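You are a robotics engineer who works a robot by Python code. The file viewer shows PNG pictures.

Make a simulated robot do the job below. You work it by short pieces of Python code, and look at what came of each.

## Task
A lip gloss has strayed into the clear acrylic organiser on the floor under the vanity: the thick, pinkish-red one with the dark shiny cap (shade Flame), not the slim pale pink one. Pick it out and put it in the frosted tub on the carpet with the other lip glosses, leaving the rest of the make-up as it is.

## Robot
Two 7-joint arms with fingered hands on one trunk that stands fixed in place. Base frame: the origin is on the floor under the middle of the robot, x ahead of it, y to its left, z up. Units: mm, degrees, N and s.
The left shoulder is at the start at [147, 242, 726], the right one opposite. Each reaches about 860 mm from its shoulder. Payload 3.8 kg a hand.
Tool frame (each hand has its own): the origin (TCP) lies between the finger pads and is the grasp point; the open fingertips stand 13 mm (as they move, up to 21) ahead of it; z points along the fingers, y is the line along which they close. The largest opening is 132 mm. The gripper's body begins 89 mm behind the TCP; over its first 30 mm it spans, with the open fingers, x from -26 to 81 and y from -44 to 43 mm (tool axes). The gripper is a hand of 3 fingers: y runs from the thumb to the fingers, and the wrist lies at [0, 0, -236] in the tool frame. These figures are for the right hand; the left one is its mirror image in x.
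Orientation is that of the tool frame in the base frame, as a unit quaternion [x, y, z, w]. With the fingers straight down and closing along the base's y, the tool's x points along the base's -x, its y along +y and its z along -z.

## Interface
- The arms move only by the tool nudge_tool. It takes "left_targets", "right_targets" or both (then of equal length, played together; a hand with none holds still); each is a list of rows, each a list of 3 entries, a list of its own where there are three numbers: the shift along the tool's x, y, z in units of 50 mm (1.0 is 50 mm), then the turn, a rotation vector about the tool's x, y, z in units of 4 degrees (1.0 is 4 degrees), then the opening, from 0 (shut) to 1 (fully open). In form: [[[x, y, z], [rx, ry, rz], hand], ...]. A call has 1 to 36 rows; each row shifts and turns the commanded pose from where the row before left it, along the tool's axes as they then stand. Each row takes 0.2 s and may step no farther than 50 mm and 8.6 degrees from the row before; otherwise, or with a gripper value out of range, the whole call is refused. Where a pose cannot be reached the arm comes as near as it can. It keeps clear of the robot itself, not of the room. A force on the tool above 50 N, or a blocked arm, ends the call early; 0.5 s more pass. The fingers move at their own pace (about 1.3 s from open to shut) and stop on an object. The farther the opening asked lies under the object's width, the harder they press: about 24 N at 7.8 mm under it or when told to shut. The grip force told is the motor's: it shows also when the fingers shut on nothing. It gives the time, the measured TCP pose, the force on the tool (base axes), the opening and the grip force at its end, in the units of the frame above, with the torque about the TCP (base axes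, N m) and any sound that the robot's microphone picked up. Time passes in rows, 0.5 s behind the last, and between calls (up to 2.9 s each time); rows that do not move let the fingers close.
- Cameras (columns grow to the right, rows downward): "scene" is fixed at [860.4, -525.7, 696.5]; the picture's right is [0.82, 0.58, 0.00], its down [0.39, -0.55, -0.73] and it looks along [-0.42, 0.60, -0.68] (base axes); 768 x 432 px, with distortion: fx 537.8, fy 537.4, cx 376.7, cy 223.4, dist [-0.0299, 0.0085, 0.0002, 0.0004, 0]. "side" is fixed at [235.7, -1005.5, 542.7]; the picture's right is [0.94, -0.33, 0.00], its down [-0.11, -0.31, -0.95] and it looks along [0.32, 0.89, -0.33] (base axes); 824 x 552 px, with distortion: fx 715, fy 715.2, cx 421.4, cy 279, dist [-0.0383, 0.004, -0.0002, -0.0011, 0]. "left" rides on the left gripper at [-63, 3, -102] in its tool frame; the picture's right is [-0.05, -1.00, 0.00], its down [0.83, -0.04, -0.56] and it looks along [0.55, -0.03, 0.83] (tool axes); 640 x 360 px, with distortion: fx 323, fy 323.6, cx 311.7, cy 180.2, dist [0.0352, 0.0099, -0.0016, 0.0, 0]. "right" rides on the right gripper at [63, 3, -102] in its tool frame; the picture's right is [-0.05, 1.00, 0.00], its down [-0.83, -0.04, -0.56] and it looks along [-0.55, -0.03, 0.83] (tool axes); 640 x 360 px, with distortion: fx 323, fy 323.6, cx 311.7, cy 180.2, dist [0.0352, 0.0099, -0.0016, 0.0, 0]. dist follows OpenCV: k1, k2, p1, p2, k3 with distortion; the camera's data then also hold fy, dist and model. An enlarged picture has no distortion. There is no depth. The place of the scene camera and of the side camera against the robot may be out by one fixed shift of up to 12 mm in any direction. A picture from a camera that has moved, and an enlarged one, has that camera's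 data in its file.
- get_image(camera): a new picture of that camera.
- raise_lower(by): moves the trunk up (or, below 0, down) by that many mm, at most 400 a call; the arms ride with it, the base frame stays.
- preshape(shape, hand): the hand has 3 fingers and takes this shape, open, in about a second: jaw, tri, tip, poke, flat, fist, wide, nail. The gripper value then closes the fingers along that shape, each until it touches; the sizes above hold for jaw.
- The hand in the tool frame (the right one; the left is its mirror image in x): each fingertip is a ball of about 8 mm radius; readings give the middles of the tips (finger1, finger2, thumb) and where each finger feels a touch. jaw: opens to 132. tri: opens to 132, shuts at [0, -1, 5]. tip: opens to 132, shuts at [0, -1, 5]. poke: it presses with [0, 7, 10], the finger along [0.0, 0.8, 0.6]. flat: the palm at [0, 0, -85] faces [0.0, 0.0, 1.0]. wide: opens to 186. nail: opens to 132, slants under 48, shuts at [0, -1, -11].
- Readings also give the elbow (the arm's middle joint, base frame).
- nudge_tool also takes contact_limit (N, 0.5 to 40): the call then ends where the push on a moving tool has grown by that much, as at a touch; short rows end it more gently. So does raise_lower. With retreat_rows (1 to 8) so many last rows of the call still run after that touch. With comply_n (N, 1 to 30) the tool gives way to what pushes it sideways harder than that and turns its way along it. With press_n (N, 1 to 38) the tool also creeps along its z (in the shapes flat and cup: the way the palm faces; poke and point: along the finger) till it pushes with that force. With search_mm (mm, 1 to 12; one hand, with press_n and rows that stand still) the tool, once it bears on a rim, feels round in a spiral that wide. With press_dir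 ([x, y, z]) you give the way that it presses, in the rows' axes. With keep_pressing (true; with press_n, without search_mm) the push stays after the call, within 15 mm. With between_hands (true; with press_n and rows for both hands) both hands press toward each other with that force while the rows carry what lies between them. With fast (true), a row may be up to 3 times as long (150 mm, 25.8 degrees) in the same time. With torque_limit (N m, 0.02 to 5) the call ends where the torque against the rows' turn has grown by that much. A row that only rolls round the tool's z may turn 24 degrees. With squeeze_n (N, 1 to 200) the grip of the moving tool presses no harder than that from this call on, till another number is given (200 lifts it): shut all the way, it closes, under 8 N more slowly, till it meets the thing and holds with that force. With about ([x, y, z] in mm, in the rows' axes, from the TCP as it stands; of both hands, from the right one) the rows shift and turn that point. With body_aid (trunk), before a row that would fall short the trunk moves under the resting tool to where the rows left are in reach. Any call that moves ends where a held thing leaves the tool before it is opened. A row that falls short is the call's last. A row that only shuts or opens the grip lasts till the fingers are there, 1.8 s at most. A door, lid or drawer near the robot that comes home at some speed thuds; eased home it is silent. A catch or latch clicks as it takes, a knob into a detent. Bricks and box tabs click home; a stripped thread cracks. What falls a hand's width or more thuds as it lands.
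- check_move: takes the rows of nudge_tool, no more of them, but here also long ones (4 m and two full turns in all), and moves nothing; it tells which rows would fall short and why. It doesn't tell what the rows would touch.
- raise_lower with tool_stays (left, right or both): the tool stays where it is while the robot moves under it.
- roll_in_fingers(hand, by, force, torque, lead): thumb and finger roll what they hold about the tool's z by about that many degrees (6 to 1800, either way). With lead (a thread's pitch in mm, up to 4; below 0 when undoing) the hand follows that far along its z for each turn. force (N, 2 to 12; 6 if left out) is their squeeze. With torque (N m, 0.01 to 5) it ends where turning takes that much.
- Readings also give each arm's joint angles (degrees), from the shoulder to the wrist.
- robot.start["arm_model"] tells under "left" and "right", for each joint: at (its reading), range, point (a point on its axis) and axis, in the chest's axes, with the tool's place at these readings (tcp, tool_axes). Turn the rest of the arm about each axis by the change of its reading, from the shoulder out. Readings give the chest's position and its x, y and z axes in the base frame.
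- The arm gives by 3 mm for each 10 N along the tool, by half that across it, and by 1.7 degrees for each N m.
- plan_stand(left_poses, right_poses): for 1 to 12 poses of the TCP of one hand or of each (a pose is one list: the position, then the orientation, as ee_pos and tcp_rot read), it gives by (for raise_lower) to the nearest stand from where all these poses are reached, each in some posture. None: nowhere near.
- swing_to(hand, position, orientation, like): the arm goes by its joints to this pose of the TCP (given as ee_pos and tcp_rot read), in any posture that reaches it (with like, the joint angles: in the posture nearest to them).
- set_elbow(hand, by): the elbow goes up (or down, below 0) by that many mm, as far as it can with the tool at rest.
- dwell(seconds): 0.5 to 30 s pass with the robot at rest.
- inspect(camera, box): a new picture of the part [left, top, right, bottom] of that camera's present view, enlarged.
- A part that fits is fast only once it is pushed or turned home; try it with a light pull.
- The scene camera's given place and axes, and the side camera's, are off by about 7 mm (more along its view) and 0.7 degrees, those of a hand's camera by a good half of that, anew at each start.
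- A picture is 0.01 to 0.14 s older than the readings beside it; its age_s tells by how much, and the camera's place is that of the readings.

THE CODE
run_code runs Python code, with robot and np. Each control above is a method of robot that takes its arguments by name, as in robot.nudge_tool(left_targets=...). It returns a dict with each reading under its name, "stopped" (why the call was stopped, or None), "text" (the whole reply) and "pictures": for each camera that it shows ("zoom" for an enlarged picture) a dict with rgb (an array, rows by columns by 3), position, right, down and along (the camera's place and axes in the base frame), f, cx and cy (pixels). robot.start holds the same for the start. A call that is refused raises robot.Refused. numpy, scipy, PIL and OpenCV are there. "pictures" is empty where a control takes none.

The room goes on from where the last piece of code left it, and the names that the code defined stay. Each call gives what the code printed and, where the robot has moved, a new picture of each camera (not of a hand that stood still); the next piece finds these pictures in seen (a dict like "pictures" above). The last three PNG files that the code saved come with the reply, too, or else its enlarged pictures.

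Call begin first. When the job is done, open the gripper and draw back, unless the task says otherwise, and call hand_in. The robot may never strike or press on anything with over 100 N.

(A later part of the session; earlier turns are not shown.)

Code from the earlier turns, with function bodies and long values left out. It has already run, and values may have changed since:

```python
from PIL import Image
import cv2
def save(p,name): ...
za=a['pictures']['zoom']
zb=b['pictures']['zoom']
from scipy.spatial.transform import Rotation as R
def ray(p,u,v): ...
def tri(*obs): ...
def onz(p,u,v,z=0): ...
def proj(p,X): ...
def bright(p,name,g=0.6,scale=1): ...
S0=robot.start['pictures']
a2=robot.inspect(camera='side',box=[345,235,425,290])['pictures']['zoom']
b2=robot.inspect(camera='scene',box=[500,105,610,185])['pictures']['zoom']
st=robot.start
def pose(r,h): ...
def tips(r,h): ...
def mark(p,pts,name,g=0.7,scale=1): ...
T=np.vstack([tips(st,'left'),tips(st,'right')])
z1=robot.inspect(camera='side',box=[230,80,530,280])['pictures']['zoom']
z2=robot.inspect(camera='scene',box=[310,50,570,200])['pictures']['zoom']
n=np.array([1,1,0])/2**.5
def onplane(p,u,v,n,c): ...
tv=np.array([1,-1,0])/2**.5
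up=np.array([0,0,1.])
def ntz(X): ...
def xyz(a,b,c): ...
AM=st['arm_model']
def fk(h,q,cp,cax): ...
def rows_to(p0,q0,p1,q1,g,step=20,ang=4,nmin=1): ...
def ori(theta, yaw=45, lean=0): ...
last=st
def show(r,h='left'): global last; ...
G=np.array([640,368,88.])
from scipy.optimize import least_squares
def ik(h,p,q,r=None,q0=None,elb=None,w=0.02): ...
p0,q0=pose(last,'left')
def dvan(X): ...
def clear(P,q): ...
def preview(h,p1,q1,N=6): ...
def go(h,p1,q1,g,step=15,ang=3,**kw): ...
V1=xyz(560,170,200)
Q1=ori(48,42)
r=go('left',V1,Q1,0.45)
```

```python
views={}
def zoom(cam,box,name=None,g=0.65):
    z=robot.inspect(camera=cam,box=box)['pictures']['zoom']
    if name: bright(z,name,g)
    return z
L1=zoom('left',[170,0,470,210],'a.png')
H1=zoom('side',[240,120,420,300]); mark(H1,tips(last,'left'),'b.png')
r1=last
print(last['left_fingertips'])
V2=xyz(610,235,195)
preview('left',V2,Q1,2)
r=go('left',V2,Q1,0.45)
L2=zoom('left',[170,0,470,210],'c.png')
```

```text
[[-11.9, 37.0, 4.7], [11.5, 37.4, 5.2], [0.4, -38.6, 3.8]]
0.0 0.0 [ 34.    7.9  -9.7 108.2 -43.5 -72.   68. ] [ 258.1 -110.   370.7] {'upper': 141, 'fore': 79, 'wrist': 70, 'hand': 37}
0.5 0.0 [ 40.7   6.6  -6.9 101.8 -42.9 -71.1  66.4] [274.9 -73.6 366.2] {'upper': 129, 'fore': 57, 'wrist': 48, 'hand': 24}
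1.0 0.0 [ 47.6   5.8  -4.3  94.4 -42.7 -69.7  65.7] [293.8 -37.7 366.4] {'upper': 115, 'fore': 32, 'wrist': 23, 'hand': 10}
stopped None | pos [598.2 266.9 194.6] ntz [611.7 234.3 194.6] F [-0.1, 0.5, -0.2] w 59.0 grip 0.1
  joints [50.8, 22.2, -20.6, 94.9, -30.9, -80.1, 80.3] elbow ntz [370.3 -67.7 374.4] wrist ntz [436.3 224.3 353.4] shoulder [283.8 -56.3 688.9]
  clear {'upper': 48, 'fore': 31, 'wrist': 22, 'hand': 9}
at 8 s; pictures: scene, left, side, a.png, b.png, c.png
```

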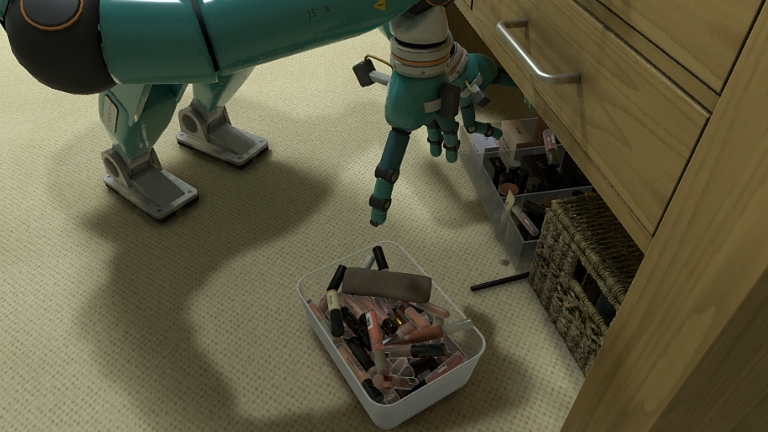

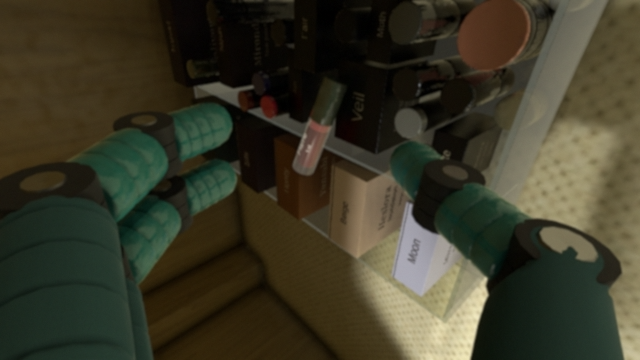

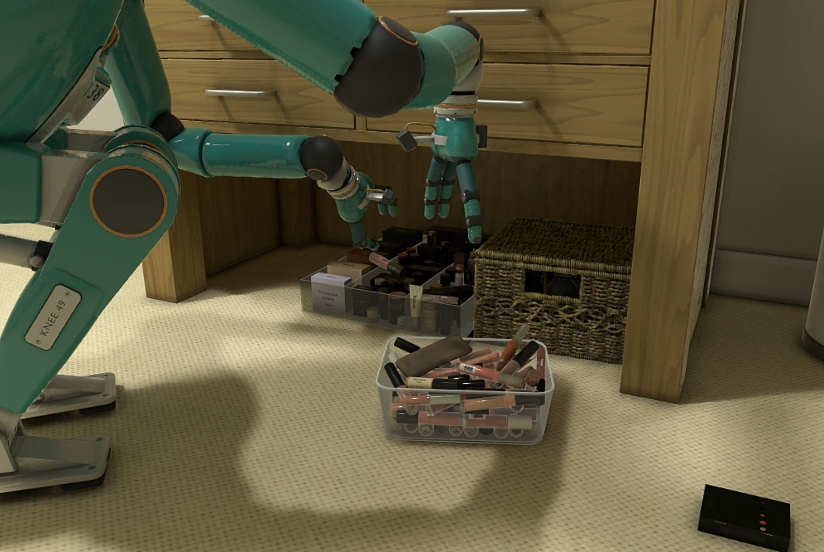

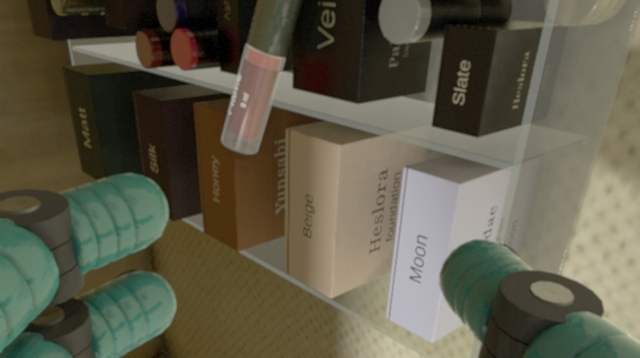

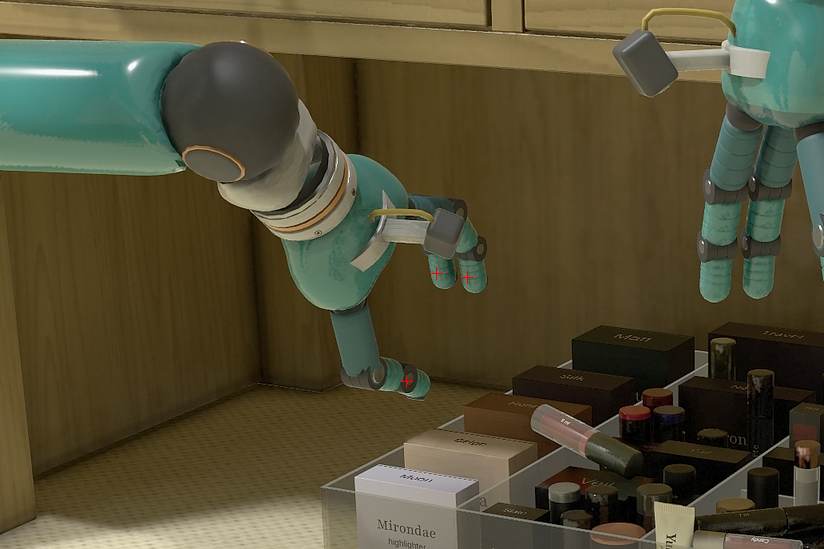

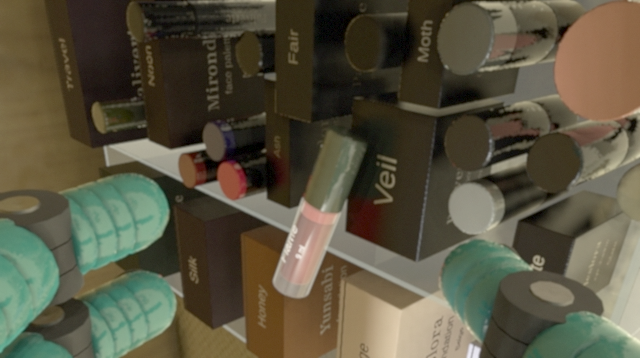

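```python
r2=last
obs={
'moonFL':[(za,91,268),(zb,218,65),(L1,432,341)],
'moonFR':[(za,226,291),(zb,246,119),(L1,452,183)],
'moonBR':[(za,257,275),(b2,78,228),(L1,405,166)],
'moonBL':[(za,122,253),(b2,8,112),(L1,387,318)],
'beigeFL':[(za,156,222),(b2,97,87),(L1,331,297)],
'beigeBL':[(za,198,205),(b2,193,78),(L1,288,271)],
'beigeFR':[(a2,177,353),(b2,175,210),(L1,338,146),(L2,401,306)],
'beigeBR':[(a2,271,303),(b2,277,198),(L1,287,127),(L2,344,274)],
'honeyFL':[(a2,31,180),(L1,238,250),(b2,296,55)],
'honeyBL':[(a2,121,135),(L1,204,230)],
'honeyBR':[(a2,448,180),(L1,195,103),(L2,243,233)],
'silkBR':[(a2,591,86),(L1,135,92),(L2,178,199)],
'silkFR':[(a2,512,130),(L1,164,103),(L2,208,215)],
'pink':[(a2,590,192),(L1,184,48),(L2,231,180)],
'red':[(a2,667,135),(L1,148,48),(L2,191,170)],
'blue':[(a2,704,193),(L1,171,10),(L2,215,141)],
'silver':[(a2,361,447),(b2,166,320),(L1,398,17),(L2,474,207)],
'lip2':[(a2,481,457),(b2,209,360),(L2,470,143)],
'lip3':[(a2,655,450),(b2,268,410),(L2,466,37)],
'black':[(a2,738,386),(b2,399,388),(L2,366,42)],
'veilFL':[(a2,264,445),(b2,204,277),(L1,360,100),(L2,417,258)],
'veilBL':[(a2,379,377),(L1,294,85),(L2,347,226)],
'slateFL':[(b2,20,288),(L1,478,134)],
'slateBL':[(b2,80,282),(L1,434,122),(a2,143,496)],
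'slateBR':[(b2,120,345),(L1,445,26),(a2,311,523)],
'fairFL':[(b2,440,316),(L2,312,122),(a2,645,328)],
'gend':[(a2,272,217),(b2,345,145),(L1,240,143),(L2,292,285)],
'gneck':[(a2,447,307),(b2,363,245),(L1,267,55),(L2,320,210)],
'gcap':[(a2,588,374),(b2,380,330),(L2,346,138)],
}
known=[(z1,547,280,T[3]),(z1,587,277,T[4]),(z1,673,334,T[5]),(z1,72,326,T[1]),(z1,121,375,T[2]),
(z2,175,79,T[2]),(z2,378,198,T[3]),(z2,425,214,T[4]),(z2,202,389,T[5])]
T1=tips(r1,'left')
known+=[(H1,443,276,T1[1]),(H1,473,279,T1[0]),(H1,417,385,T1[2])]
known+=[(L1,135,207,T1[0]),(L1,147,301,T1[1]),(L1,475,275,T1[2])]
def cid(p):
    if np.linalg.norm(np.array(p['position'])-S0['side']['position'])<1: return 0
    if np.linalg.norm(np.array(p['position'])-S0['scene']['position'])<1: return 1
    return p.get('cid',2)
def corr(p,C):
    c=C[cid(p)];M=np.array([p['right'],p['down'],p['along']]).T
    M2=M@R.from_rotvec(np.radians(c[:3])).as_matrix()
    q=dict(p);q['right'],q['down'],q['along']=M2.T;q['position']=np.array(p['position'])+M@c[3:]
    return q
def BA(obs,known):
    names=list(obs);X0=np.array([tri(*obs[k])[0] for k in names])
    def f(x):
        C=x[:18].reshape(3,6);X=x[18:].reshape(-1,3);e=[];cache={}
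        def cp(p):
            if id(p) not in cache: cache[id(p)]=corr(p,C)
            return cache[id(p)]
        for k,P in zip(names,X):
            for p,u,v in obs[k]: e+=list((proj(cp(p),P)-[u,v])/(4 if k[0]=='g' else 2))
        for p,u,v,P in known: e+=list((proj(cp(p),P)-[u,v])/(4 if cid(p)==2 else 3))
        e+=list((C/np.array([[.5]*3+[7]*3,[.5]*3+[7]*3,[.3]*3+[3]*3])).ravel())
        return np.array(e)
    s=least_squares(f,np.concatenate([np.zeros(18),X0.ravel()]),loss='soft_l1')
    C=s.x[:18].reshape(3,6);X=dict(zip(names,s.x[18:].reshape(-1,3)))
    return C,X
C,X=BA(obs,known)
print(np.round(C,2).tolist())
for k in X: print(k,ntz(X[k]),[np.round(proj(corr(p,C),X[k])-[u,v]).tolist() for p,u,v in obs[k]])
for p,u,v,P in known: print(proj(corr(p,C),P)-[u,v],end=' ')
def ctri(*o): 
    P,e=tri(*[(corr(p,C),u,v) for p,u,v in o]);return ntz(P),e
print()
print('rail',ctri((S0['side'],641,161),(S0['scene'],643,251)),ctri((S0['side'],642,147),(S0['scene'],652,236)))
print('org',ctri((za,47,284),(zb,190,62)),ctri((za,699,391),(zb,344,342)),ctri((za,53,410),(zb,186,130)))
for uv in [(147,297),(177,303),(206,288),(620,393),(677,403)]:
    print(uv,ntz(onz(corr(S0['side'],C),*uv)))
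```

```text
[[0.04, -0.17, -0.06, 0.52, 0.41, -13.38], [-0.27, -0.01, 0.74, 7.34, 2.28, -2.22], [-0.02, -0.1, -0.32, -0.75, 1.1, -1.53]]
moonFL [605.2  71.8  74.3] [[-1.0, -1.0], [1.0, 0.0], [0.0, -1.0]]
moonFR [609.6 149.7  72. ] [[0.0, -0.0], [6.0, -2.0], [1.0, 0.0]]
moonBR [636.3 150.9  72.5] [[-1.0, -0.0], [-0.0, 0.0], [-1.0, -1.0]]
moonBL [636.6  69.8  72.1] [[-1.0, 0.0], [-0.0, -1.0], [-0.0, -2.0]]
beigeFL [672.9  67.8  78. ] [[-0.0, 1.0], [-0.0, -1.0], [-0.0, -1.0]]
beigeBL [712.6  67.9  76.7] [[-2.0, -0.0], [-0.0, 0.0], [-1.0, -1.0]]
beigeFR [673.  153.1  77.6] [[-0.0, -0.0], [2.0, -0.0], [1.0, -2.0], [0.0, 1.0]]
beigeBR [712.3 153.6  77.4] [[0.0, -1.0], [1.0, 1.0], [1.0, -0.0], [0.0, 2.0]]
honeyFL [754.6  67.8  82.2] [[-1.0, -1.0], [1.0, -1.0], [0.0, 0.0]]
honeyBL [798.8  65.2  80.4] [[0.0, -0.0], [0.0, 0.0]]
honeyBR [795.9 151.9  81.9] [[-0.0, -0.0], [0.0, 1.0], [0.0, -1.0]]
silkBR [874.2 147.9  82.8] [[0.0, 0.0], [-0.0, -2.0], [-1.0, 4.0]]
silkFR [836.5 146.8  81.9] [[-0.0, 1.0], [-1.0, -2.0], [-1.0, 5.0]]
pink [807.8 181.6  79.7] [[0.0, -0.0], [-0.0, 1.0], [2.0, -0.0]]
red [855.6 176.9  79.6] [[-0.0, 0.0], [-1.0, 0.0], [0.0, -2.0]]
blue [826.2 201.   77. ] [[0.0, -0.0], [-2.0, 1.0], [2.0, -1.0]]
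silver [647.7 210.8  73. ] [[-1.0, 1.0], [0.0, -1.0], [1.0, -3.0], [-2.0, -0.0]]
lip2 [654.1 235.3  72.6] [[0.0, 0.0], [-0.0, -1.0], [-0.0, -0.0]]
lip3 [659.5 272.3  78.1] [[1.0, -0.0], [-1.0, 0.0], [-0.0, 1.0]]
black [710.3 266.1  75.4] [[0.0, 0.0], [-0.0, -0.0], [-0.0, 0.0]]
veilFL [681.1 169.3  57.1] [[1.0, -0.0], [-0.0, 1.0], [-1.0, 2.0], [2.0, 1.0]]
veilBL [730.7 169.7  57.4] [[1.0, -0.0], [-0.0, 0.0], [1.0, 2.0]]
slateFL [608.9 168.9  61.9] [[-1.0, 0.0], [-1.0, -0.0]]
slateBL [632.  168.7  61.2] [[-1.0, 1.0], [-1.0, 1.0], [1.0, -0.0]]
slateBR [633.5 207.1  60.7] [[-1.0, 0.0], [-1.0, 0.0], [0.0, 0.0]]
fairFL [744.4 227.   72.7] [[1.0, -0.0], [2.0, -1.0], [-1.0, -0.0]]
gend [744.4 136.4  85.5] [[2.0, -1.0], [-0.0, 1.0], [0.0, 5.0], [1.0, 2.0]]
gneck [732.9 185.2  75.1] [[-0.0, -1.0], [0.0, 2.0], [-1.0, 2.0], [3.0, -2.0]]
gcap [724.9 223.2  67.4] [[-1.0, 0.0], [2.0, -2.0], [2.0, -3.0]]
[-0.2  0.4] [-1.5 -1.1] [-0.   0.2] [-0.6  0.7] [0.5 0.5] [-3.1 -0.5] [0.5 1.8] [ 0.6 -0.1] [ 1.2 -0.8] [1.4 0. ] [1.6 1.2] [-2.3 -2.2] [-0.6 -0. ] [-2.3 -2.3] [2.8 2.4] 
rail (array([511.4, 722.4, 375.1]), [1.8, 1.8]) (array([511.8, 722.8, 394.5]), [0.6, 0.6])
org (array([583.3,  60. ,  71.4]), [1.0, 1.0]) (array([585.7, 414.5,  71.7]), [0.6, 0.6]) (array([586.7,  58.2,  -0.4]), [1.4, 1.4])
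(147, 297) [ 508.3 -299.4    0. ]
(177, 303) [ 509.1 -212.5    0. ]
(206, 288) [ 611.1 -222.3    0. ]
(620, 393) [508.9 727.5   0. ]
(677, 403) [513.6 815.6   0. ]
at 8 s; pictures: none, as the robot has not moved
```

```python
def tool_pt(r,p,u,v,xplane,h='left'):
    pos,q=pose(r,h);o,d=ray(corr(p,C),u,v);o=q.inv().apply(o-pos);d=q.inv().apply(d)
    return o+d*(xplane-o[0])/d[0]
Lr=seen['left']
print('thumb dist',tool_pt(last,Lr,456,172,-11),'mid',tool_pt(last,Lr,568,243,-12),'tip',tool_pt(last,Lr,412,164,0))
print('f1 dist',tool_pt(last,Lr,143,120,-23),'mid',tool_pt(last,Lr,42,181,-24))
g=X['gcap']-X['gend'];g/=np.linalg.norm(g)
def dvan(P):
    a,b,c=ntz(P)
    d=np.hypot(max(508-a,0),max(371-c,0))
    dh=np.hypot(max(468-a,0),max(abs(c-450)-8,0))
    return min(d,dh)
def clear(P,q):
    out={}
    for nm,A,B,ra,rb in [('upper',P[1],P[3],52,50),('fore',P[3],P[5],38,33),('wrist',P[5],P[5],40,40),('hand',P[5],P[7]+q.apply([0,0,-89]),40,48)]:
        out[nm]=round(min(dvan(A+(B-A)*s)-(ra+(rb-ra)*s) for s in np.linspace(0,1,40)))
    return out
for yaw in (35,45):
  for th in (20,25,30,35,40):
    for lean in (-30,-15,0,15):
        q=ori(th,yaw,lean);Gp=X['gneck']-q.apply([0,0,6])
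        x,e,P=ik('left',Gp,q)
        print(yaw,th,lean,round(e,1),ntz(P[3]),ntz(P[5]),clear(P,q)['fore'],'y.g',round(np.degrees(np.arcsin(q.apply([0,1,0])@g))),'z.g',round(np.degrees(np.arcsin(q.apply([0,0,1])@g))))
r=robot.nudge_tool(left_targets=[[[0,0,0],[0,0,0],0.25]]);show(r);print(r['left_fingertips']);rj=r
Lj=robot.get_image(camera='left')['pictures']['left'];bright(Lj,'a.png',0.65,2)
r=robot.preshape(shape='tip',hand='left') if False else None
```

```text
thumb dist [-11.  -43.3 -18.8] mid [-12.  -57.1 -49.6] tip [  0.  -37.8   3.9]
f1 dist [-23.   50.5 -18.9] mid [-24.   55.2 -51.8]
35 20 -30 0.0 [420.5 -15.9 397.4] [683.1  53.4 272.3] -23 y.g -6 z.g 40
35 20 -15 0.0 [404.7  -0.9 392.8] [664.8 109.5 295. ] -20 y.g -6 z.g 25
35 20 0 0.0 [409.3  24.2 400. ] [651.2 170.8 302.8] -26 y.g -6 z.g 10
35 20 15 0.1 [431.6  65.8 424.6] [643. 233. 295.] -36 y.g -6 z.g -5
35 25 -30 0.0 [404.  -20.2 389.9] [666.5  50.5 265.3] -9 y.g -7 z.g 39
35 25 -15 0.0 [387.7  -7.3 385.6] [646.3 106.2 287.2] -7 y.g -7 z.g 24
35 25 0 0.0 [392.8  16.3 391.7] [632.  167.4 294.7] -12 y.g -7 z.g 9
35 25 15 0.1 [415.3  56.9 412.9] [624.5 229.7 287.2] -24 y.g -7 z.g -6
35 30 -30 0.0 [389.6 -24.  384.2] [650.5  47.6 256.8] 4 y.g -8 z.g 38
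35 30 -15 0.0 [372.6 -13.1 380.2] [628.5 103.1 277.8] 6 y.g -8 z.g 23
35 30 0 0.0 [378.3   9.2 385.5] [613.5 164.1 284.9] 2 y.g -8 z.g 9
35 30 15 0.0 [401.7  49.5 404.5] [606.7 226.6 277.8] -8 y.g -8 z.g -6
35 35 -30 0.0 [377.4 -27.2 380.1] [635.3  45.  247. ] 16 y.g -9 z.g 37
35 35 -15 0.0 [359.6 -18.3 376.2] [611.5 100.1 266.8] 19 y.g -9 z.g 23
35 35 0 0.0 [365.9   2.9 380.8] [595.9 161.  273.6] 16 y.g -9 z.g 8
35 35 15 0.0 [390.4  43.5 398.3] [589.7 223.6 266.8] 6 y.g -9 z.g -7
35 40 -30 0.0 [367.6 -29.9 377.1] [621.   42.4 235.8] 27 y.g -9 z.g 37
35 40 -15 0.0 [348.8 -22.6 373.4] [595.6  97.3 254.4] 32 y.g -9 z.g 22
35 40 0 0.0 [355.8  -2.4 377.5] [579.4 158.1 260.7] 29 y.g -9 z.g 7
35 40 15 0.0 [381.6  39.2 394. ] [573.8 220.8 254.4] 20 y.g -9 z.g -8
45 20 -30 0.0 [397.5 -17.5 387.7] [661.   64.  272.3] -7 y.g -16 z.g 35
45 20 -15 0.0 [396.5   1.  390. ] [652.7 122.5 295. ] -15 y.g -16 z.g 21
45 20 0 0.0 [413.7  32.3 404.1] [649.9 185.2 302.8] -29 y.g -16 z.g 7
45 20 15 0.1 [451.7  85.6 445.9] [652.6 247.8 295.1] -37 y.g -16 z.g -8
45 25 -30 0.0 [382.4 -21.1 382.1] [644.1  64.  265.3] 5 y.g -16 z.g 34
45 25 -15 0.0 [380.9  -4.4 383.9] [633.9 122.5 287.2] -2 y.g -16 z.g 20
45 25 0 0.0 [398.4  26.1 396.2] [630.4 185.2 294.7] -15 y.g -16 z.g 5
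45 25 15 0.1 [434.6  77.8 431.6] [633.8 247.8 287.2] -36 y.g -16 z.g -9
45 30 -30 0.0 [369.2 -24.4 378. ] [627.9  64.  256.8] 17 y.g -17 z.g 32
45 30 -15 0.0 [367.3  -9.3 379.2] [615.8 122.5 277.8] 10 y.g -17 z.g 18
45 30 0 0.0 [385.2  20.7 390.2] [611.7 185.2 284.9] -1 y.g -17 z.g 4
45 30 15 0.1 [421.3  72.4 422.1] [615.7 247.8 277.8] -25 y.g -17 z.g -11
45 35 -30 0.0 [358.1 -27.3 375. ] [612.5  64.  247. ] 28 y.g -17 z.g 31
45 35 -15 0.0 [355.7 -13.7 375.9] [598.6 122.5 266.8] 23 y.g -17 z.g 17
45 35 0 0.0 [374.1  16.1 385.7] [593.8 185.2 273.6] 12 y.g -17 z.g 2
45 35 15 0.1 [410.8  69.  415.8] [598.5 247.8 266.8] -10 y.g -17 z.g -12
45 40 -30 0.0 [349.2 -29.7 372.9] [597.9  64.  235.8] 39 y.g -17 z.g 29
45 40 -15 0.0 [346.4 -17.3 373.5] [582.4 122.5 254.4] 35 y.g -17 z.g 15
45 40 0 0.0 [365.4  12.7 382.6] [577.1 185.2 260.7] 26 y.g -17 z.g 1
45 40 15 0.1 [403.1  67.6 411.9] [582.4 247.8 254.4] 3 y.g -17 z.g -14
stopped None | pos [598.  267.  194.6] ntz [611.6 234.1 194.6] F [-0.2, 0.5, -0.3] w 31.0 grip 0.0
  joints [50.8, 22.2, -20.7, 94.9, -30.9, -80.1, 80.2] elbow ntz [370.3 -67.7 374.4] wrist ntz [435.7 224.4 353.2] shoulder [283.8 -56.3 688.9]
[[-12.7, 22.5, 5.0], [11.9, 22.0, 4.6], [0.3, -21.4, 3.3]]
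at 9 s; pictures: scene, left, side, a.png
```

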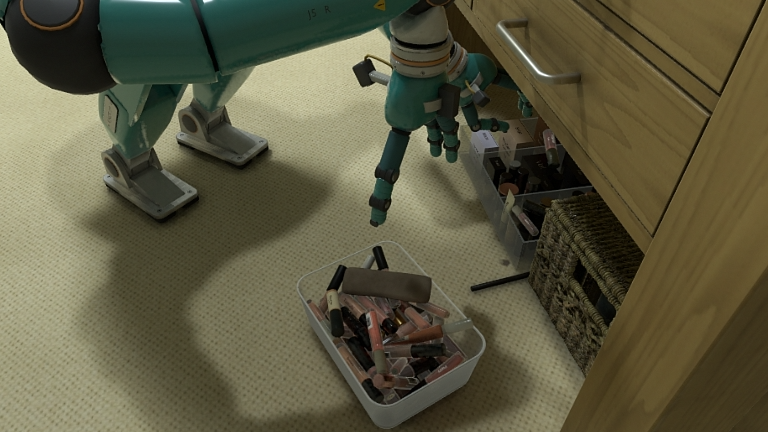

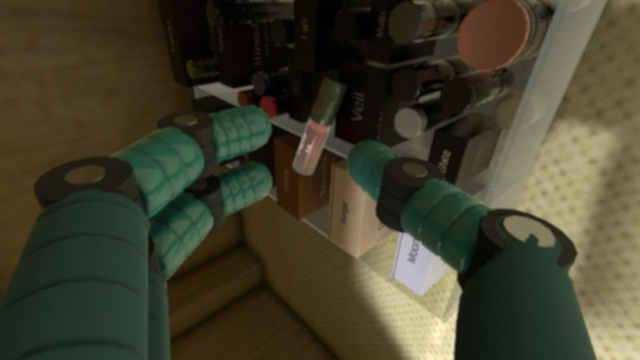

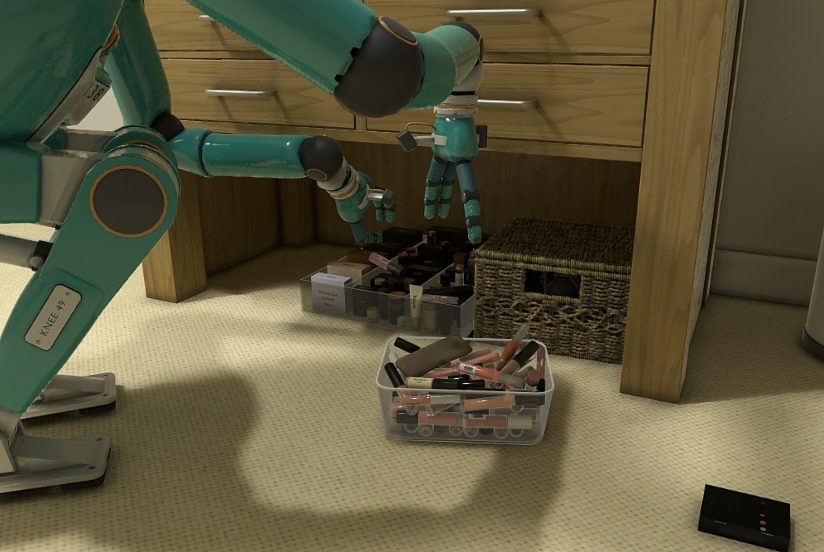

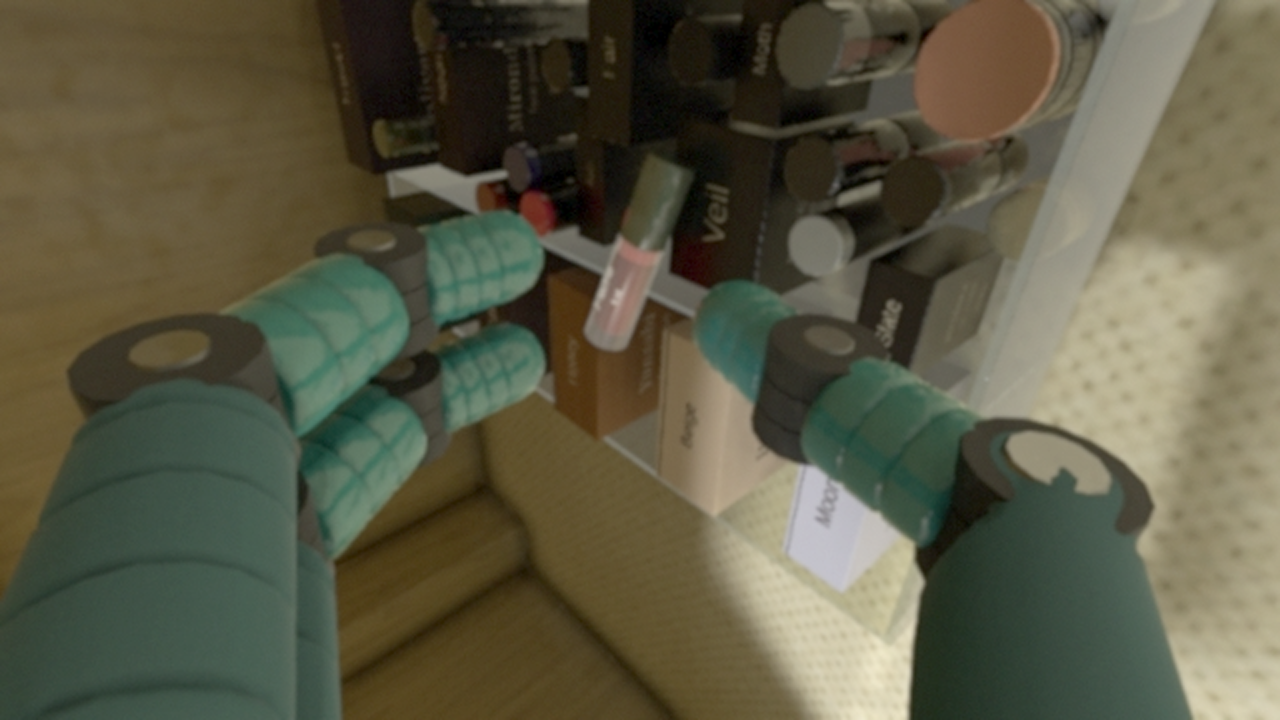

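```python
P,_=fk('left',last['left_joint angles'],last['chest position'],last['chest axes'])
A=robot.inspect(camera='side',box=[150,100,390,220])['pictures']['zoom'];Ac=corr(A,C)
pts=[P[3]+(P[5]-P[3])*s for s in np.linspace(0,1,6)]
pts+=[p+up*35 for p in pts[:6]]+[p-up*35 for p in pts[:6]]
pts+=[xyz(510,t_,371) for t_ in range(-100,300,50)]
mark(Ac,pts,'a.png')
print('thumb dist',tool_pt(rj,Lj,415,170,-11),'mid',tool_pt(rj,Lj,528,231,-12))
print('f1 dist',tool_pt(rj,Lj,185,120,-23),'mid',tool_pt(rj,Lj,84,174,-24))
L3=zoom('left',[265,70,385,180])
def drawcyl(p,A_,B_,ra,rb,im,col=(0,255,0)):
    a=(B_-A_)/np.linalg.norm(B_-A_);u=np.cross(a,up);u/=np.linalg.norm(u);v=np.cross(a,u)
    for c_,r_ in((A_,ra),(B_,rb)):
        for ph in np.linspace(0,2*np.pi,36):
            uv=proj(p,c_+r_*(np.cos(ph)*u+np.sin(ph)*v));cv2.circle(im,(int(round(uv[0])),int(round(uv[1]))),1,col,-1)
def gl(p,name,E,Nk,Cp,ra=10.5,rb=9):
    im=(255*(np.asarray(p['rgb'])/255.)**0.6).astype(np.uint8).copy();pc=corr(p,C)
    drawcyl(pc,E,Nk,ra,ra,im);drawcyl(pc,Nk,Cp,ra,rb,im)
    if name: Image.fromarray(im).save(name)
    return im
gl(L3,'b.png',X['gend'],X['gneck'],X['gcap'])
i1=gl(a2,None,X['gend'],X['gneck'],X['gcap']);i2=gl(b2,None,X['gend'],X['gneck'],X['gcap'])
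Image.fromarray(np.hstack([i1[100:450,200:680],i2[85:435,220:520]])).resize((1560,700),Image.BICUBIC).save('c.png')
```

```text
thumb dist [-11.  -30.6 -18.8] mid [-12.  -50.1 -46.3]
f1 dist [-23.   39.4 -17.2] mid [-24.   49.2 -48.7]
at 9 s; pictures: a.png, b.png, c.png
```

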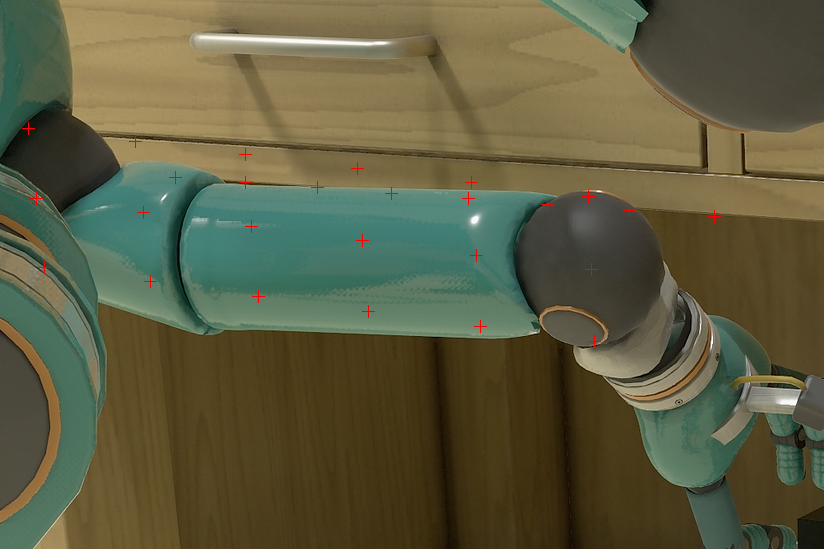

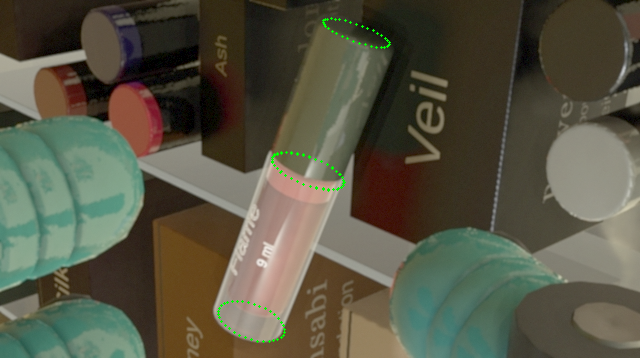

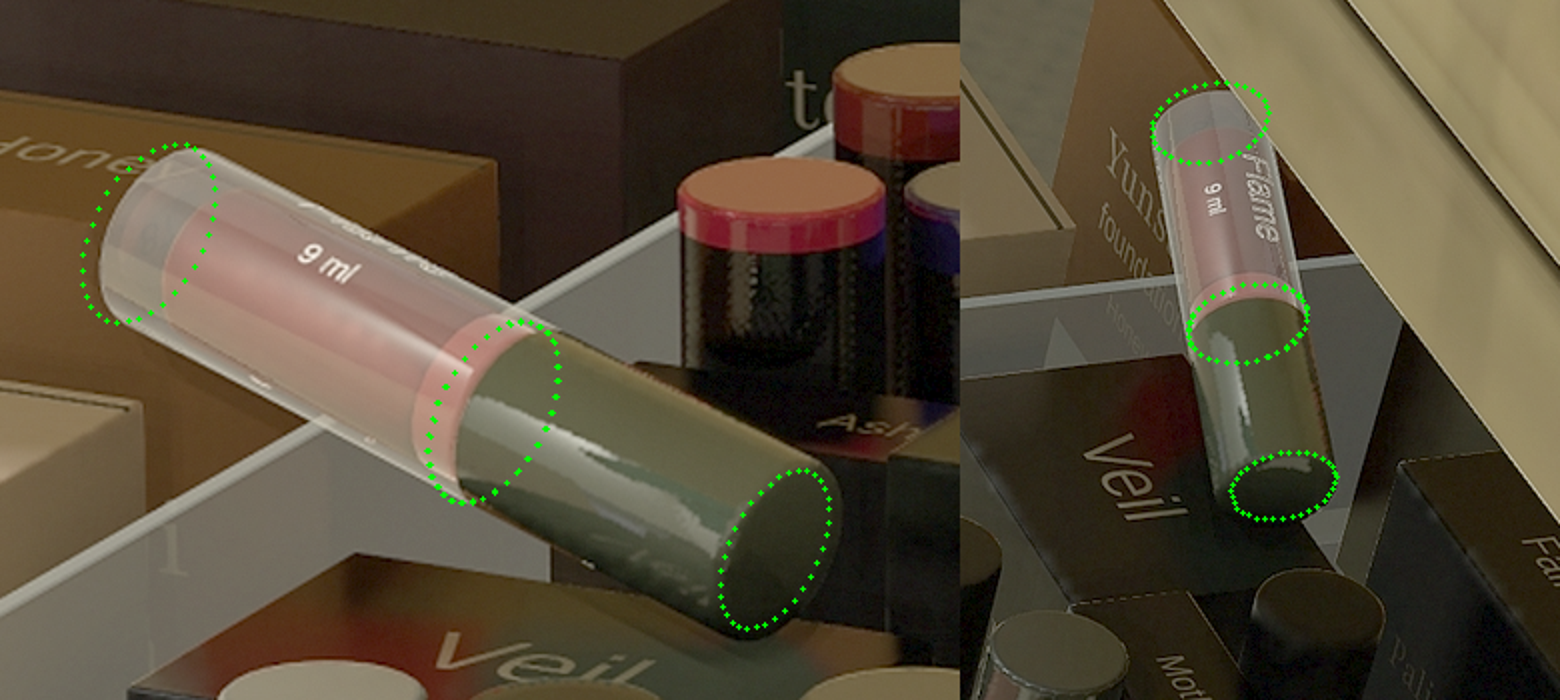

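```python
r=robot.dwell(seconds=0.5);show(r);print(r['left_fingertips'])
def clear(P,q):
    out={}
    for nm,A,B,ra,rb in [('upper',P[1],P[3],52,50),('elb',P[3],P[4],45,41),('fore',P[4],P[5],36,36),('wrist',P[5],P[5],39,39),('hand',P[5],P[7]+q.apply([0,0,-89]),38,48)]:
        out[nm]=round(min(dvan(A+(B-A)*s)-(ra+(rb-ra)*s) for s in np.linspace(0,1,40)))
    return out
GE=xyz(744.5,137,85.6);GC=xyz(724.2,223.5,67.2);g=(GC-GE)/np.linalg.norm(GC-GE)
boxes={'div':(585,950,159.5,162.5,71.5),'veil':(681,731,169.5,250,57.3),'beige':(673,712.5,68,153.5,77.6),'honey':(754.5,797,66,152,82),
'fair':(744,772,227,300,72.7),'ash':(762,785,168,225,62),'slate':(609,633,168.5,207,61.5),'moon':(606,636.5,70,151,73),'front':(583,586,60,415,71.5)}
cyls={'silver':(647.7,210.8,73,10.5),'lip2':(654,235,72.6,10.5),'lip3':(659.5,272,78,11),'black':(710,266,75.4,10.5),'pink':(808,182,80,11),'blue':(826,201,77,11)}
def dobs(Pn):
    d={}
    for k,(a0,a1,b0,b1,h) in boxes.items():
        e=np.stack([np.maximum(np.maximum(a0-Pn[:,0],Pn[:,0]-a1),0),np.maximum(np.maximum(b0-Pn[:,1],Pn[:,1]-b1),0),np.maximum(Pn[:,2]-h,0)],1);d[k]=np.linalg.norm(e,axis=1)
    for k,(a,b,h,rr) in cyls.items():
        d[k]=np.hypot(np.maximum(np.hypot(Pn[:,0]-a,Pn[:,1]-b)-rr,0),np.maximum(Pn[:,2]-h,0))
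    return d
def handpts(hw):  # hw: tip centre half distance
    k=hw-23
    out=[]
    for x,ch in [(0,[(-hw,3.5),(-30.6-.8*k,-18.8),(-50-.45*k,-46.5),(-25,-95)]),(-12,[(hw,5),(39.4+.75*k,-17.2),(49+.4*k,-48.7),(25,-95)]),(12,[(hw,5),(39.4+.75*k,-17.2),(49+.4*k,-48.7),(25,-95)])]:
        rs=[8.5,12.5,14,14] if x==0 else [8.3,11.5,13,13]
        for i in range(3):
            for s in np.linspace(0,1,6):
                y,z=np.array(ch[i])*(1-s)+np.array(ch[i+1])*s
                out.append([x,y,z,rs[i]*(1-s)+rs[i+1]*s])
    out+= [[-68,3,-102,22],[0,0,-115,42]]
    return np.array(out)
NT=np.array([n,tv,up]).T
def handclear(p,q,hw):
    H=handpts(hw);Pn=(p+q.apply(H[:,:3]))@NT
    return {k:round(float((v-H[:,3]).min()),1) for k,v in dobs(Pn).items() if (v-H[:,3]).min()<12}
def graspframe(th,lam):
    d=np.cross(up,g);d/=np.linalg.norm(d);d*=np.sign(d@n);u=np.cross(g,d);u*=np.sign(u[2])
    z=np.sin(np.radians(th))*d-np.cos(np.radians(th))*u;y=np.cos(np.radians(th))*d+np.sin(np.radians(th))*u
    return R.from_matrix(np.array([np.cross(y,z),y,z]).T)*R.from_rotvec([0,np.radians(lam),0])
def gpt(t_): return GE+g*(t_-ntz(GE)[1])/(g@tv)
for th in (28,32,36):
  for lam in (-15,-8,0):
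    q=graspframe(th,lam)
    for t_ in (186,194):
        p=gpt(t_)-q.apply([0,0,4.3+2])
        x,e,P=ik('left',p,q)
        print(th,lam,t_,ntz(P[5]),'fore',clear(P,q)['fore'],handclear(p,q,22.5))
```

```text
stopped None | pos [598.  267.  194.6] ntz [611.6 234.1 194.6] F [0.2, 0.0, 0.2] w 33.8 grip 0.1
  joints [50.8, 22.2, -20.7, 94.9, -30.9, -80.1, 80.2] elbow ntz [370.3 -67.7 374.4] wrist ntz [435.7 224.4 353.2] shoulder [283.8 -56.3 688.9]
[[-12.1, 24.8, 4.7], [12.0, 24.0, 4.9], [0.1, -24.5, 4.7]]
28 -15 186 [630.3 141.8 290.5] fore 11 {'div': 2.6, 'veil': 1.5, 'beige': 6.0}
28 -15 194 [628.4 149.8 288.8] fore 11 {'div': 8.0, 'veil': -0.2, 'beige': 11.2, 'fair': 11.6}
28 -8 186 [620.8 169.9 289.7] fore 10 {'div': 4.6, 'veil': 1.5, 'beige': 9.3}
28 -8 194 [619.  177.9 288. ] fore 10 {'div': 10.8, 'veil': -0.2, 'fair': 10.5}
28 0 186 [612.1 202.2 284.9] fore 9 {'div': 6.5, 'veil': 1.5}
28 0 194 [610.2 210.2 283.2] fore 9 {'veil': -0.2, 'fair': 9.5}
32 -15 186 [616.9 137.  282.5] fore 20 {'div': 0.8, 'veil': 0.1, 'beige': 2.9}
32 -15 194 [615.  145.  280.8] fore 20 {'div': 5.3, 'veil': -1.6, 'beige': 7.6}
32 -8 186 [607.1 164.9 281.5] fore 20 {'div': 2.9, 'veil': 0.1, 'beige': 6.5}
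32 -8 194 [605.2 172.9 279.8] fore 20 {'div': 8.3, 'veil': -1.6, 'fair': 11.2}
32 0 186 [598.2 197.2 276.6] fore 20 {'div': 5.3, 'veil': 0.0, 'beige': 10.9}
32 0 194 [596.3 205.2 274.9] fore 20 {'div': 11.9, 'veil': -1.7, 'fair': 10.2}
36 -15 186 [604.1 132.1 273.5] fore 29 {'div': -1.7, 'veil': -1.3, 'beige': -0.9}
36 -15 194 [602.2 140.1 271.8] fore 30 {'div': 1.9, 'veil': -3.0, 'beige': 4.5}
36 -8 186 [594.  159.9 272.3] fore 30 {'div': 0.6, 'veil': -1.3, 'beige': 3.1}
36 -8 194 [592.1 167.9 270.6] fore 30 {'div': 5.1, 'veil': -3.0, 'beige': 9.6}
36 0 186 [585.  192.1 267.3] fore 31 {'div': 3.5, 'veil': -1.4, 'beige': 8.3}
36 0 194 [583.1 200.1 265.6] fore 31 {'div': 9.3, 'veil': -3.1, 'fair': 10.9}
at 10 s; pictures: scene, left, side
```

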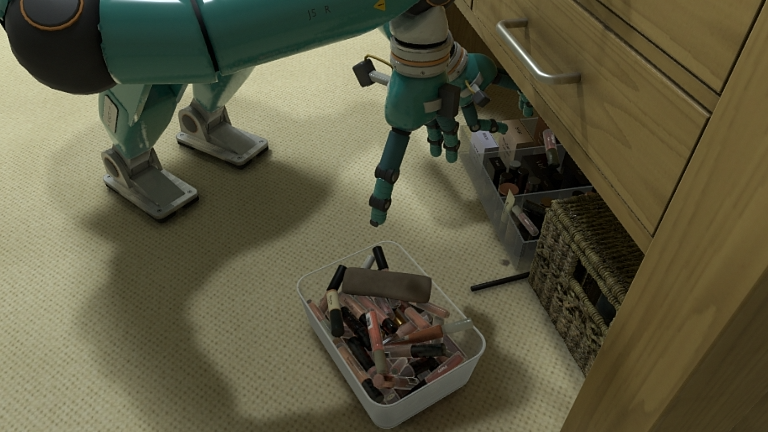

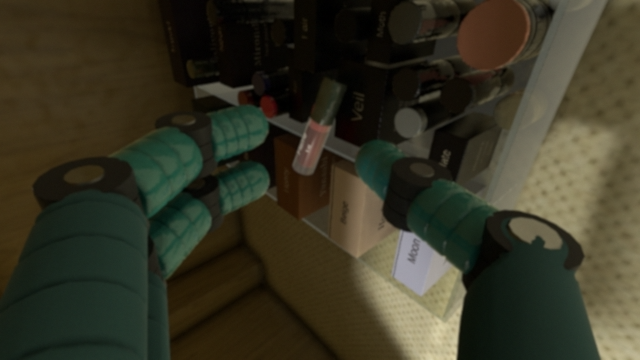

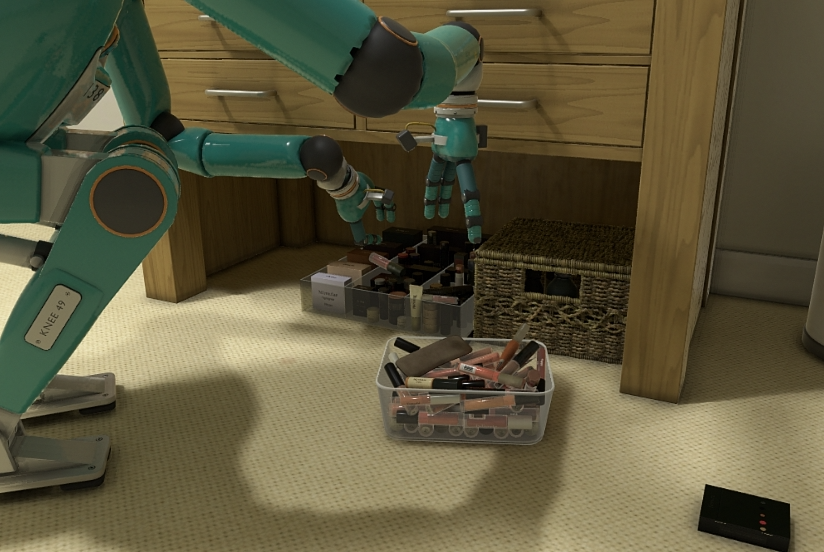

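```python
pr,qr=pose(last,'right')
r=go('right',np.array([490,-130,290.]),qr,1.0)
R1=robot.get_image(camera='right')['pictures']['right']
Rz=zoom('right',[130,0,490,300],'a.png',0.8)
Sz=zoom('scene',[270,225,510,432],'b.png',0.8)
Dz=zoom('side',[360,310,570,455],'c.png',0.8)
```

```text
stopped None | pos [ 489.1 -130.7  289.9] ntz [253.4 438.3 289.9] F [0.1, -1.0, 1.1] w 131.8 grip 0.1
  joints [78.4, 50.8, -45.5, 117.1, 53.4, -99.8, -19.6] elbow ntz [-24.4 545.8 495.2] wrist ntz [253.1 439.1 527.8] shoulder [-48.4 288.6 691.5]
  clear {'upper': 444, 'elb': 356, 'fore': 190, 'wrist': 187, 'hand': 171}
at 12 s; pictures: scene, right, side, a.png, b.png, c.png
```

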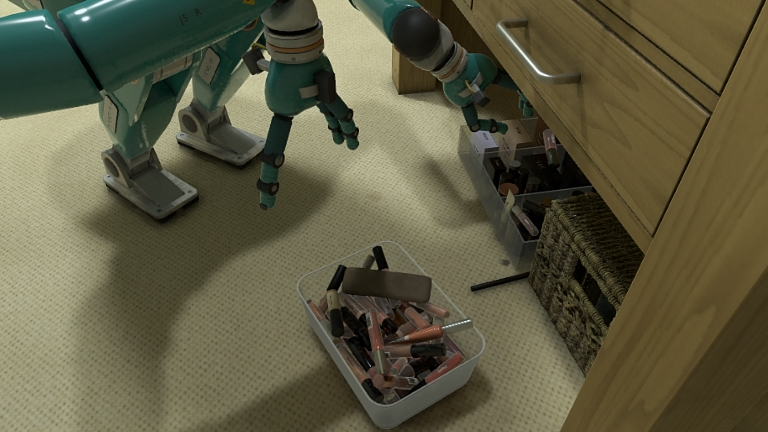

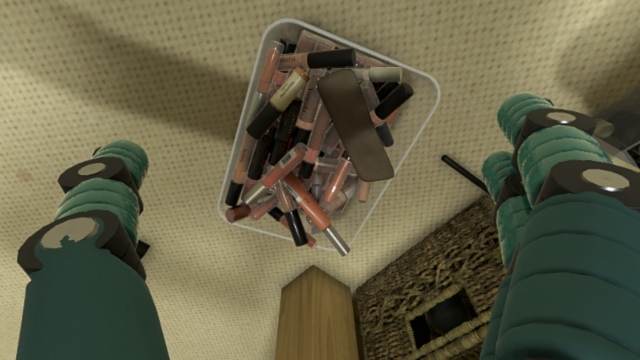

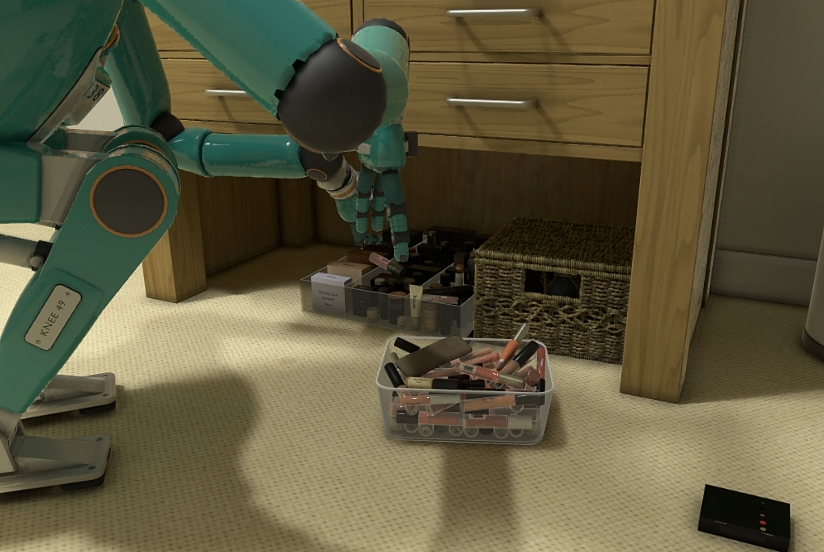

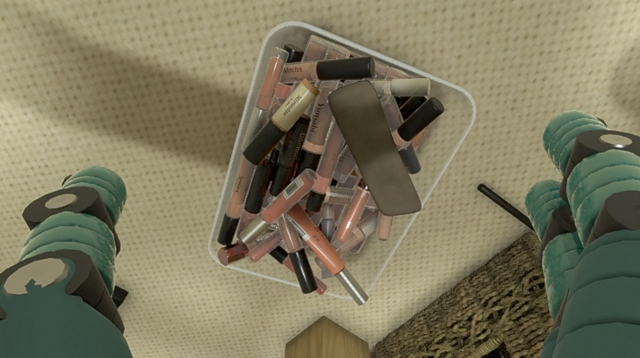

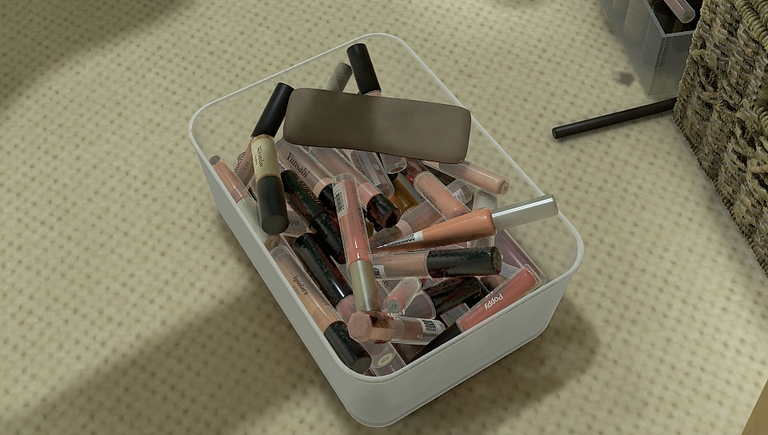

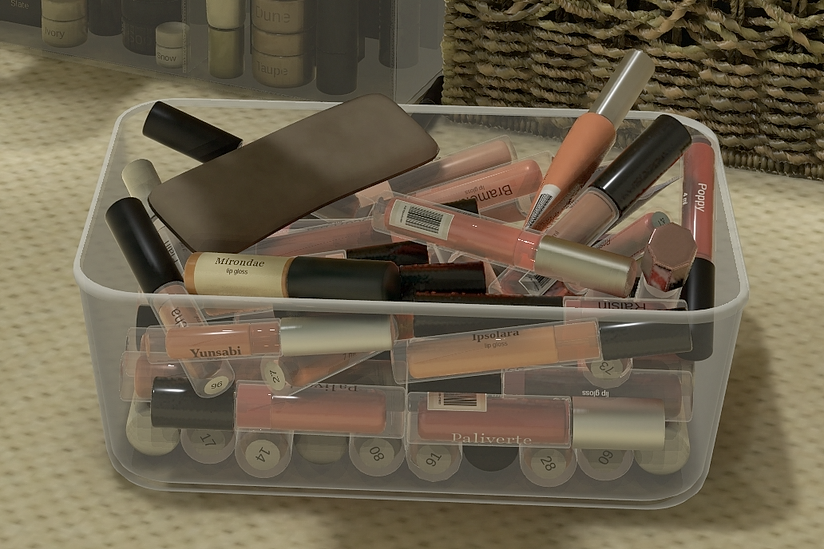

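```python
Szc,Dzc=corr(Sz,C),corr(Dz,C)
tubo={'case1':[(Szc,290,90),(Dzc,150,197),(Rz,373,82)],'case2':[(Szc,283,141),(Dzc,200,250),(Rz,329,95)],
'case3':[(Szc,470,110),(Dzc,385,95),(Rz,421,208)],'case4':[(Szc,467,162),(Dzc,438,148),(Rz,381,214)],
'orangetip':[(Szc,555,205),(Dzc,642,58),(Rz,362,301)],'orangeneck':[(Szc,492,220),(Dzc,598,120),(Rz,339,268)],
'pinkbar':[(Szc,345,178),(Dzc,378,212),(Rz,312,173)],'pinkcap':[(Szc,366,308),(Dzc,632,278),(Rz,245,240)],
'mir1':[(Szc,262,138),(Dzc,187,275),(Rz,310,85)],'mir2':[(Szc,274,228),(Dzc,398,280),(Rz,250,158)],
'blackcap':[(Szc,498,260),(Dzc,678,125),(Rz,309,288)],'mocha':[(Szc,285,87),(Dzc,122,205),(Rz,373,67)],
'blk2':[(Szc,356,47),(Dzc,152,115),(Rz,437,104)],'pinkend':[(Szc,503,187),(Dzc,508,148),(Rz,384,238)],
'rimA':[(Szc,190,125),(Dzc,82,280),(Rz,280,25)],'rimB':[(Szc,385,35),(Dzc,135,106),(Rz,474,100)],'rimC':[(Szc,581,252),(Dzc,703,122),(Rz,353,298)],'rimD':[(Szc,365,378),(Dzc,738,303),(Rz,213,260)],
'hex':[(Szc,360,324),(Dzc,673,243),(Rz,224,256)],'yuncap':[(Szc,385,212),(Dzc,472,208),(Rz,313,208)]}
TB={}
for k,o in tubo.items(): TB[k],e=tri(*o);print(k,TB[k],e)
r=go('right',np.array([560,-170,300.]),qr,1.0)
Rz2=zoom('right',[130,0,490,203],'a.png',0.8)
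r=go('right',np.array([450,-400,430.]),qr,0.6)
```

```text
case1 [511.  -96.6  86.2] [4.5, 3.5, 4.3]
case2 [ 524.4 -128.6   73.1] [3.8, 2.9, 2.3]
case3 [629.9 -47.1  91.3] [1.2, 4.2, 3.4]
case4 [644.3 -79.3  77.5] [1.8, 2.3, 3.6]
orangetip [ 723.  -103.   115.9] [1.2, 3.4, 2.9]
orangeneck [ 691.6 -125.3  101.3] [1.5, 4.4, 3.9]
pinkbar [ 589.  -144.9   88.4] [0.3, 2.7, 2.5]
pinkcap [ 659.2 -218.1   85.9] [3.4, 3.9, 2.0]
mir1 [ 514.  -141.6   74.6] [1.3, 1.4, 0.2]
mir2 [ 573.6 -200.    86.5] [2.7, 4.6, 4.2]
blackcap [ 711.3 -155.5  108.9] [0.3, 4.4, 4.4]
mocha [501.6 -94.4  82.3] [2.6, 2.3, 2.6]
blk2 [529.3 -44.7  96.5] [0.7, 2.5, 2.2]
pinkend [675.9 -77.6  72.4] [1.8, 2.6, 2.3]
rimA [ 468.  -161.9   86.1] [4.2, 2.9, 2.5]
rimB [532.5 -11.8  85.2] [1.2, 2.6, 2.9]
rimC [ 747.7 -109.6   88. ] [1.9, 3.6, 3.1]
rimD [ 683.7 -255.2   87.3] [2.3, 3.2, 2.6]
hex [ 666.4 -236.3  104.3] [1.6, 3.7, 3.1]
yuncap [ 626.7 -148.6   85.3] [2.4, 3.2, 2.8]
stopped None | pos [ 561.9 -170.8  299.7] ntz [276.5 518.1 299.7] F [0.3, 0.1, 0.2] w 131.8 grip 0.0
  joints [82.8, 53.8, -41.9, 104.4, 58.3, -96.3, -32.1] elbow ntz [-19.7 561.2 519.5] wrist ntz [277.3 519.5 536.8] shoulder [-47.2 289.2 692.3]
  clear {'upper': 440, 'elb': 350, 'fore': 170, 'wrist': 167, 'hand': 146}
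stopped None | pos [ 448.5 -397.8  430.9] ntz [ 35.9 598.4 430.9] F [-0.3, -0.8, -0.5] w 77.7 grip 0.1
  joints [15.1, 90.4, 29.8, 125.2, 86.1, -88.7, -51.1] elbow ntz [-257.2  537.3  675.2] wrist ntz [ 36.8 598.2 667. ] shoulder [-65.2 276.2 691. ]
  clear {'upper': 521, 'elb': 626, 'fore': 435, 'wrist': 432, 'hand': 387}
at 18 s; pictures: scene, right, side, a.png
```

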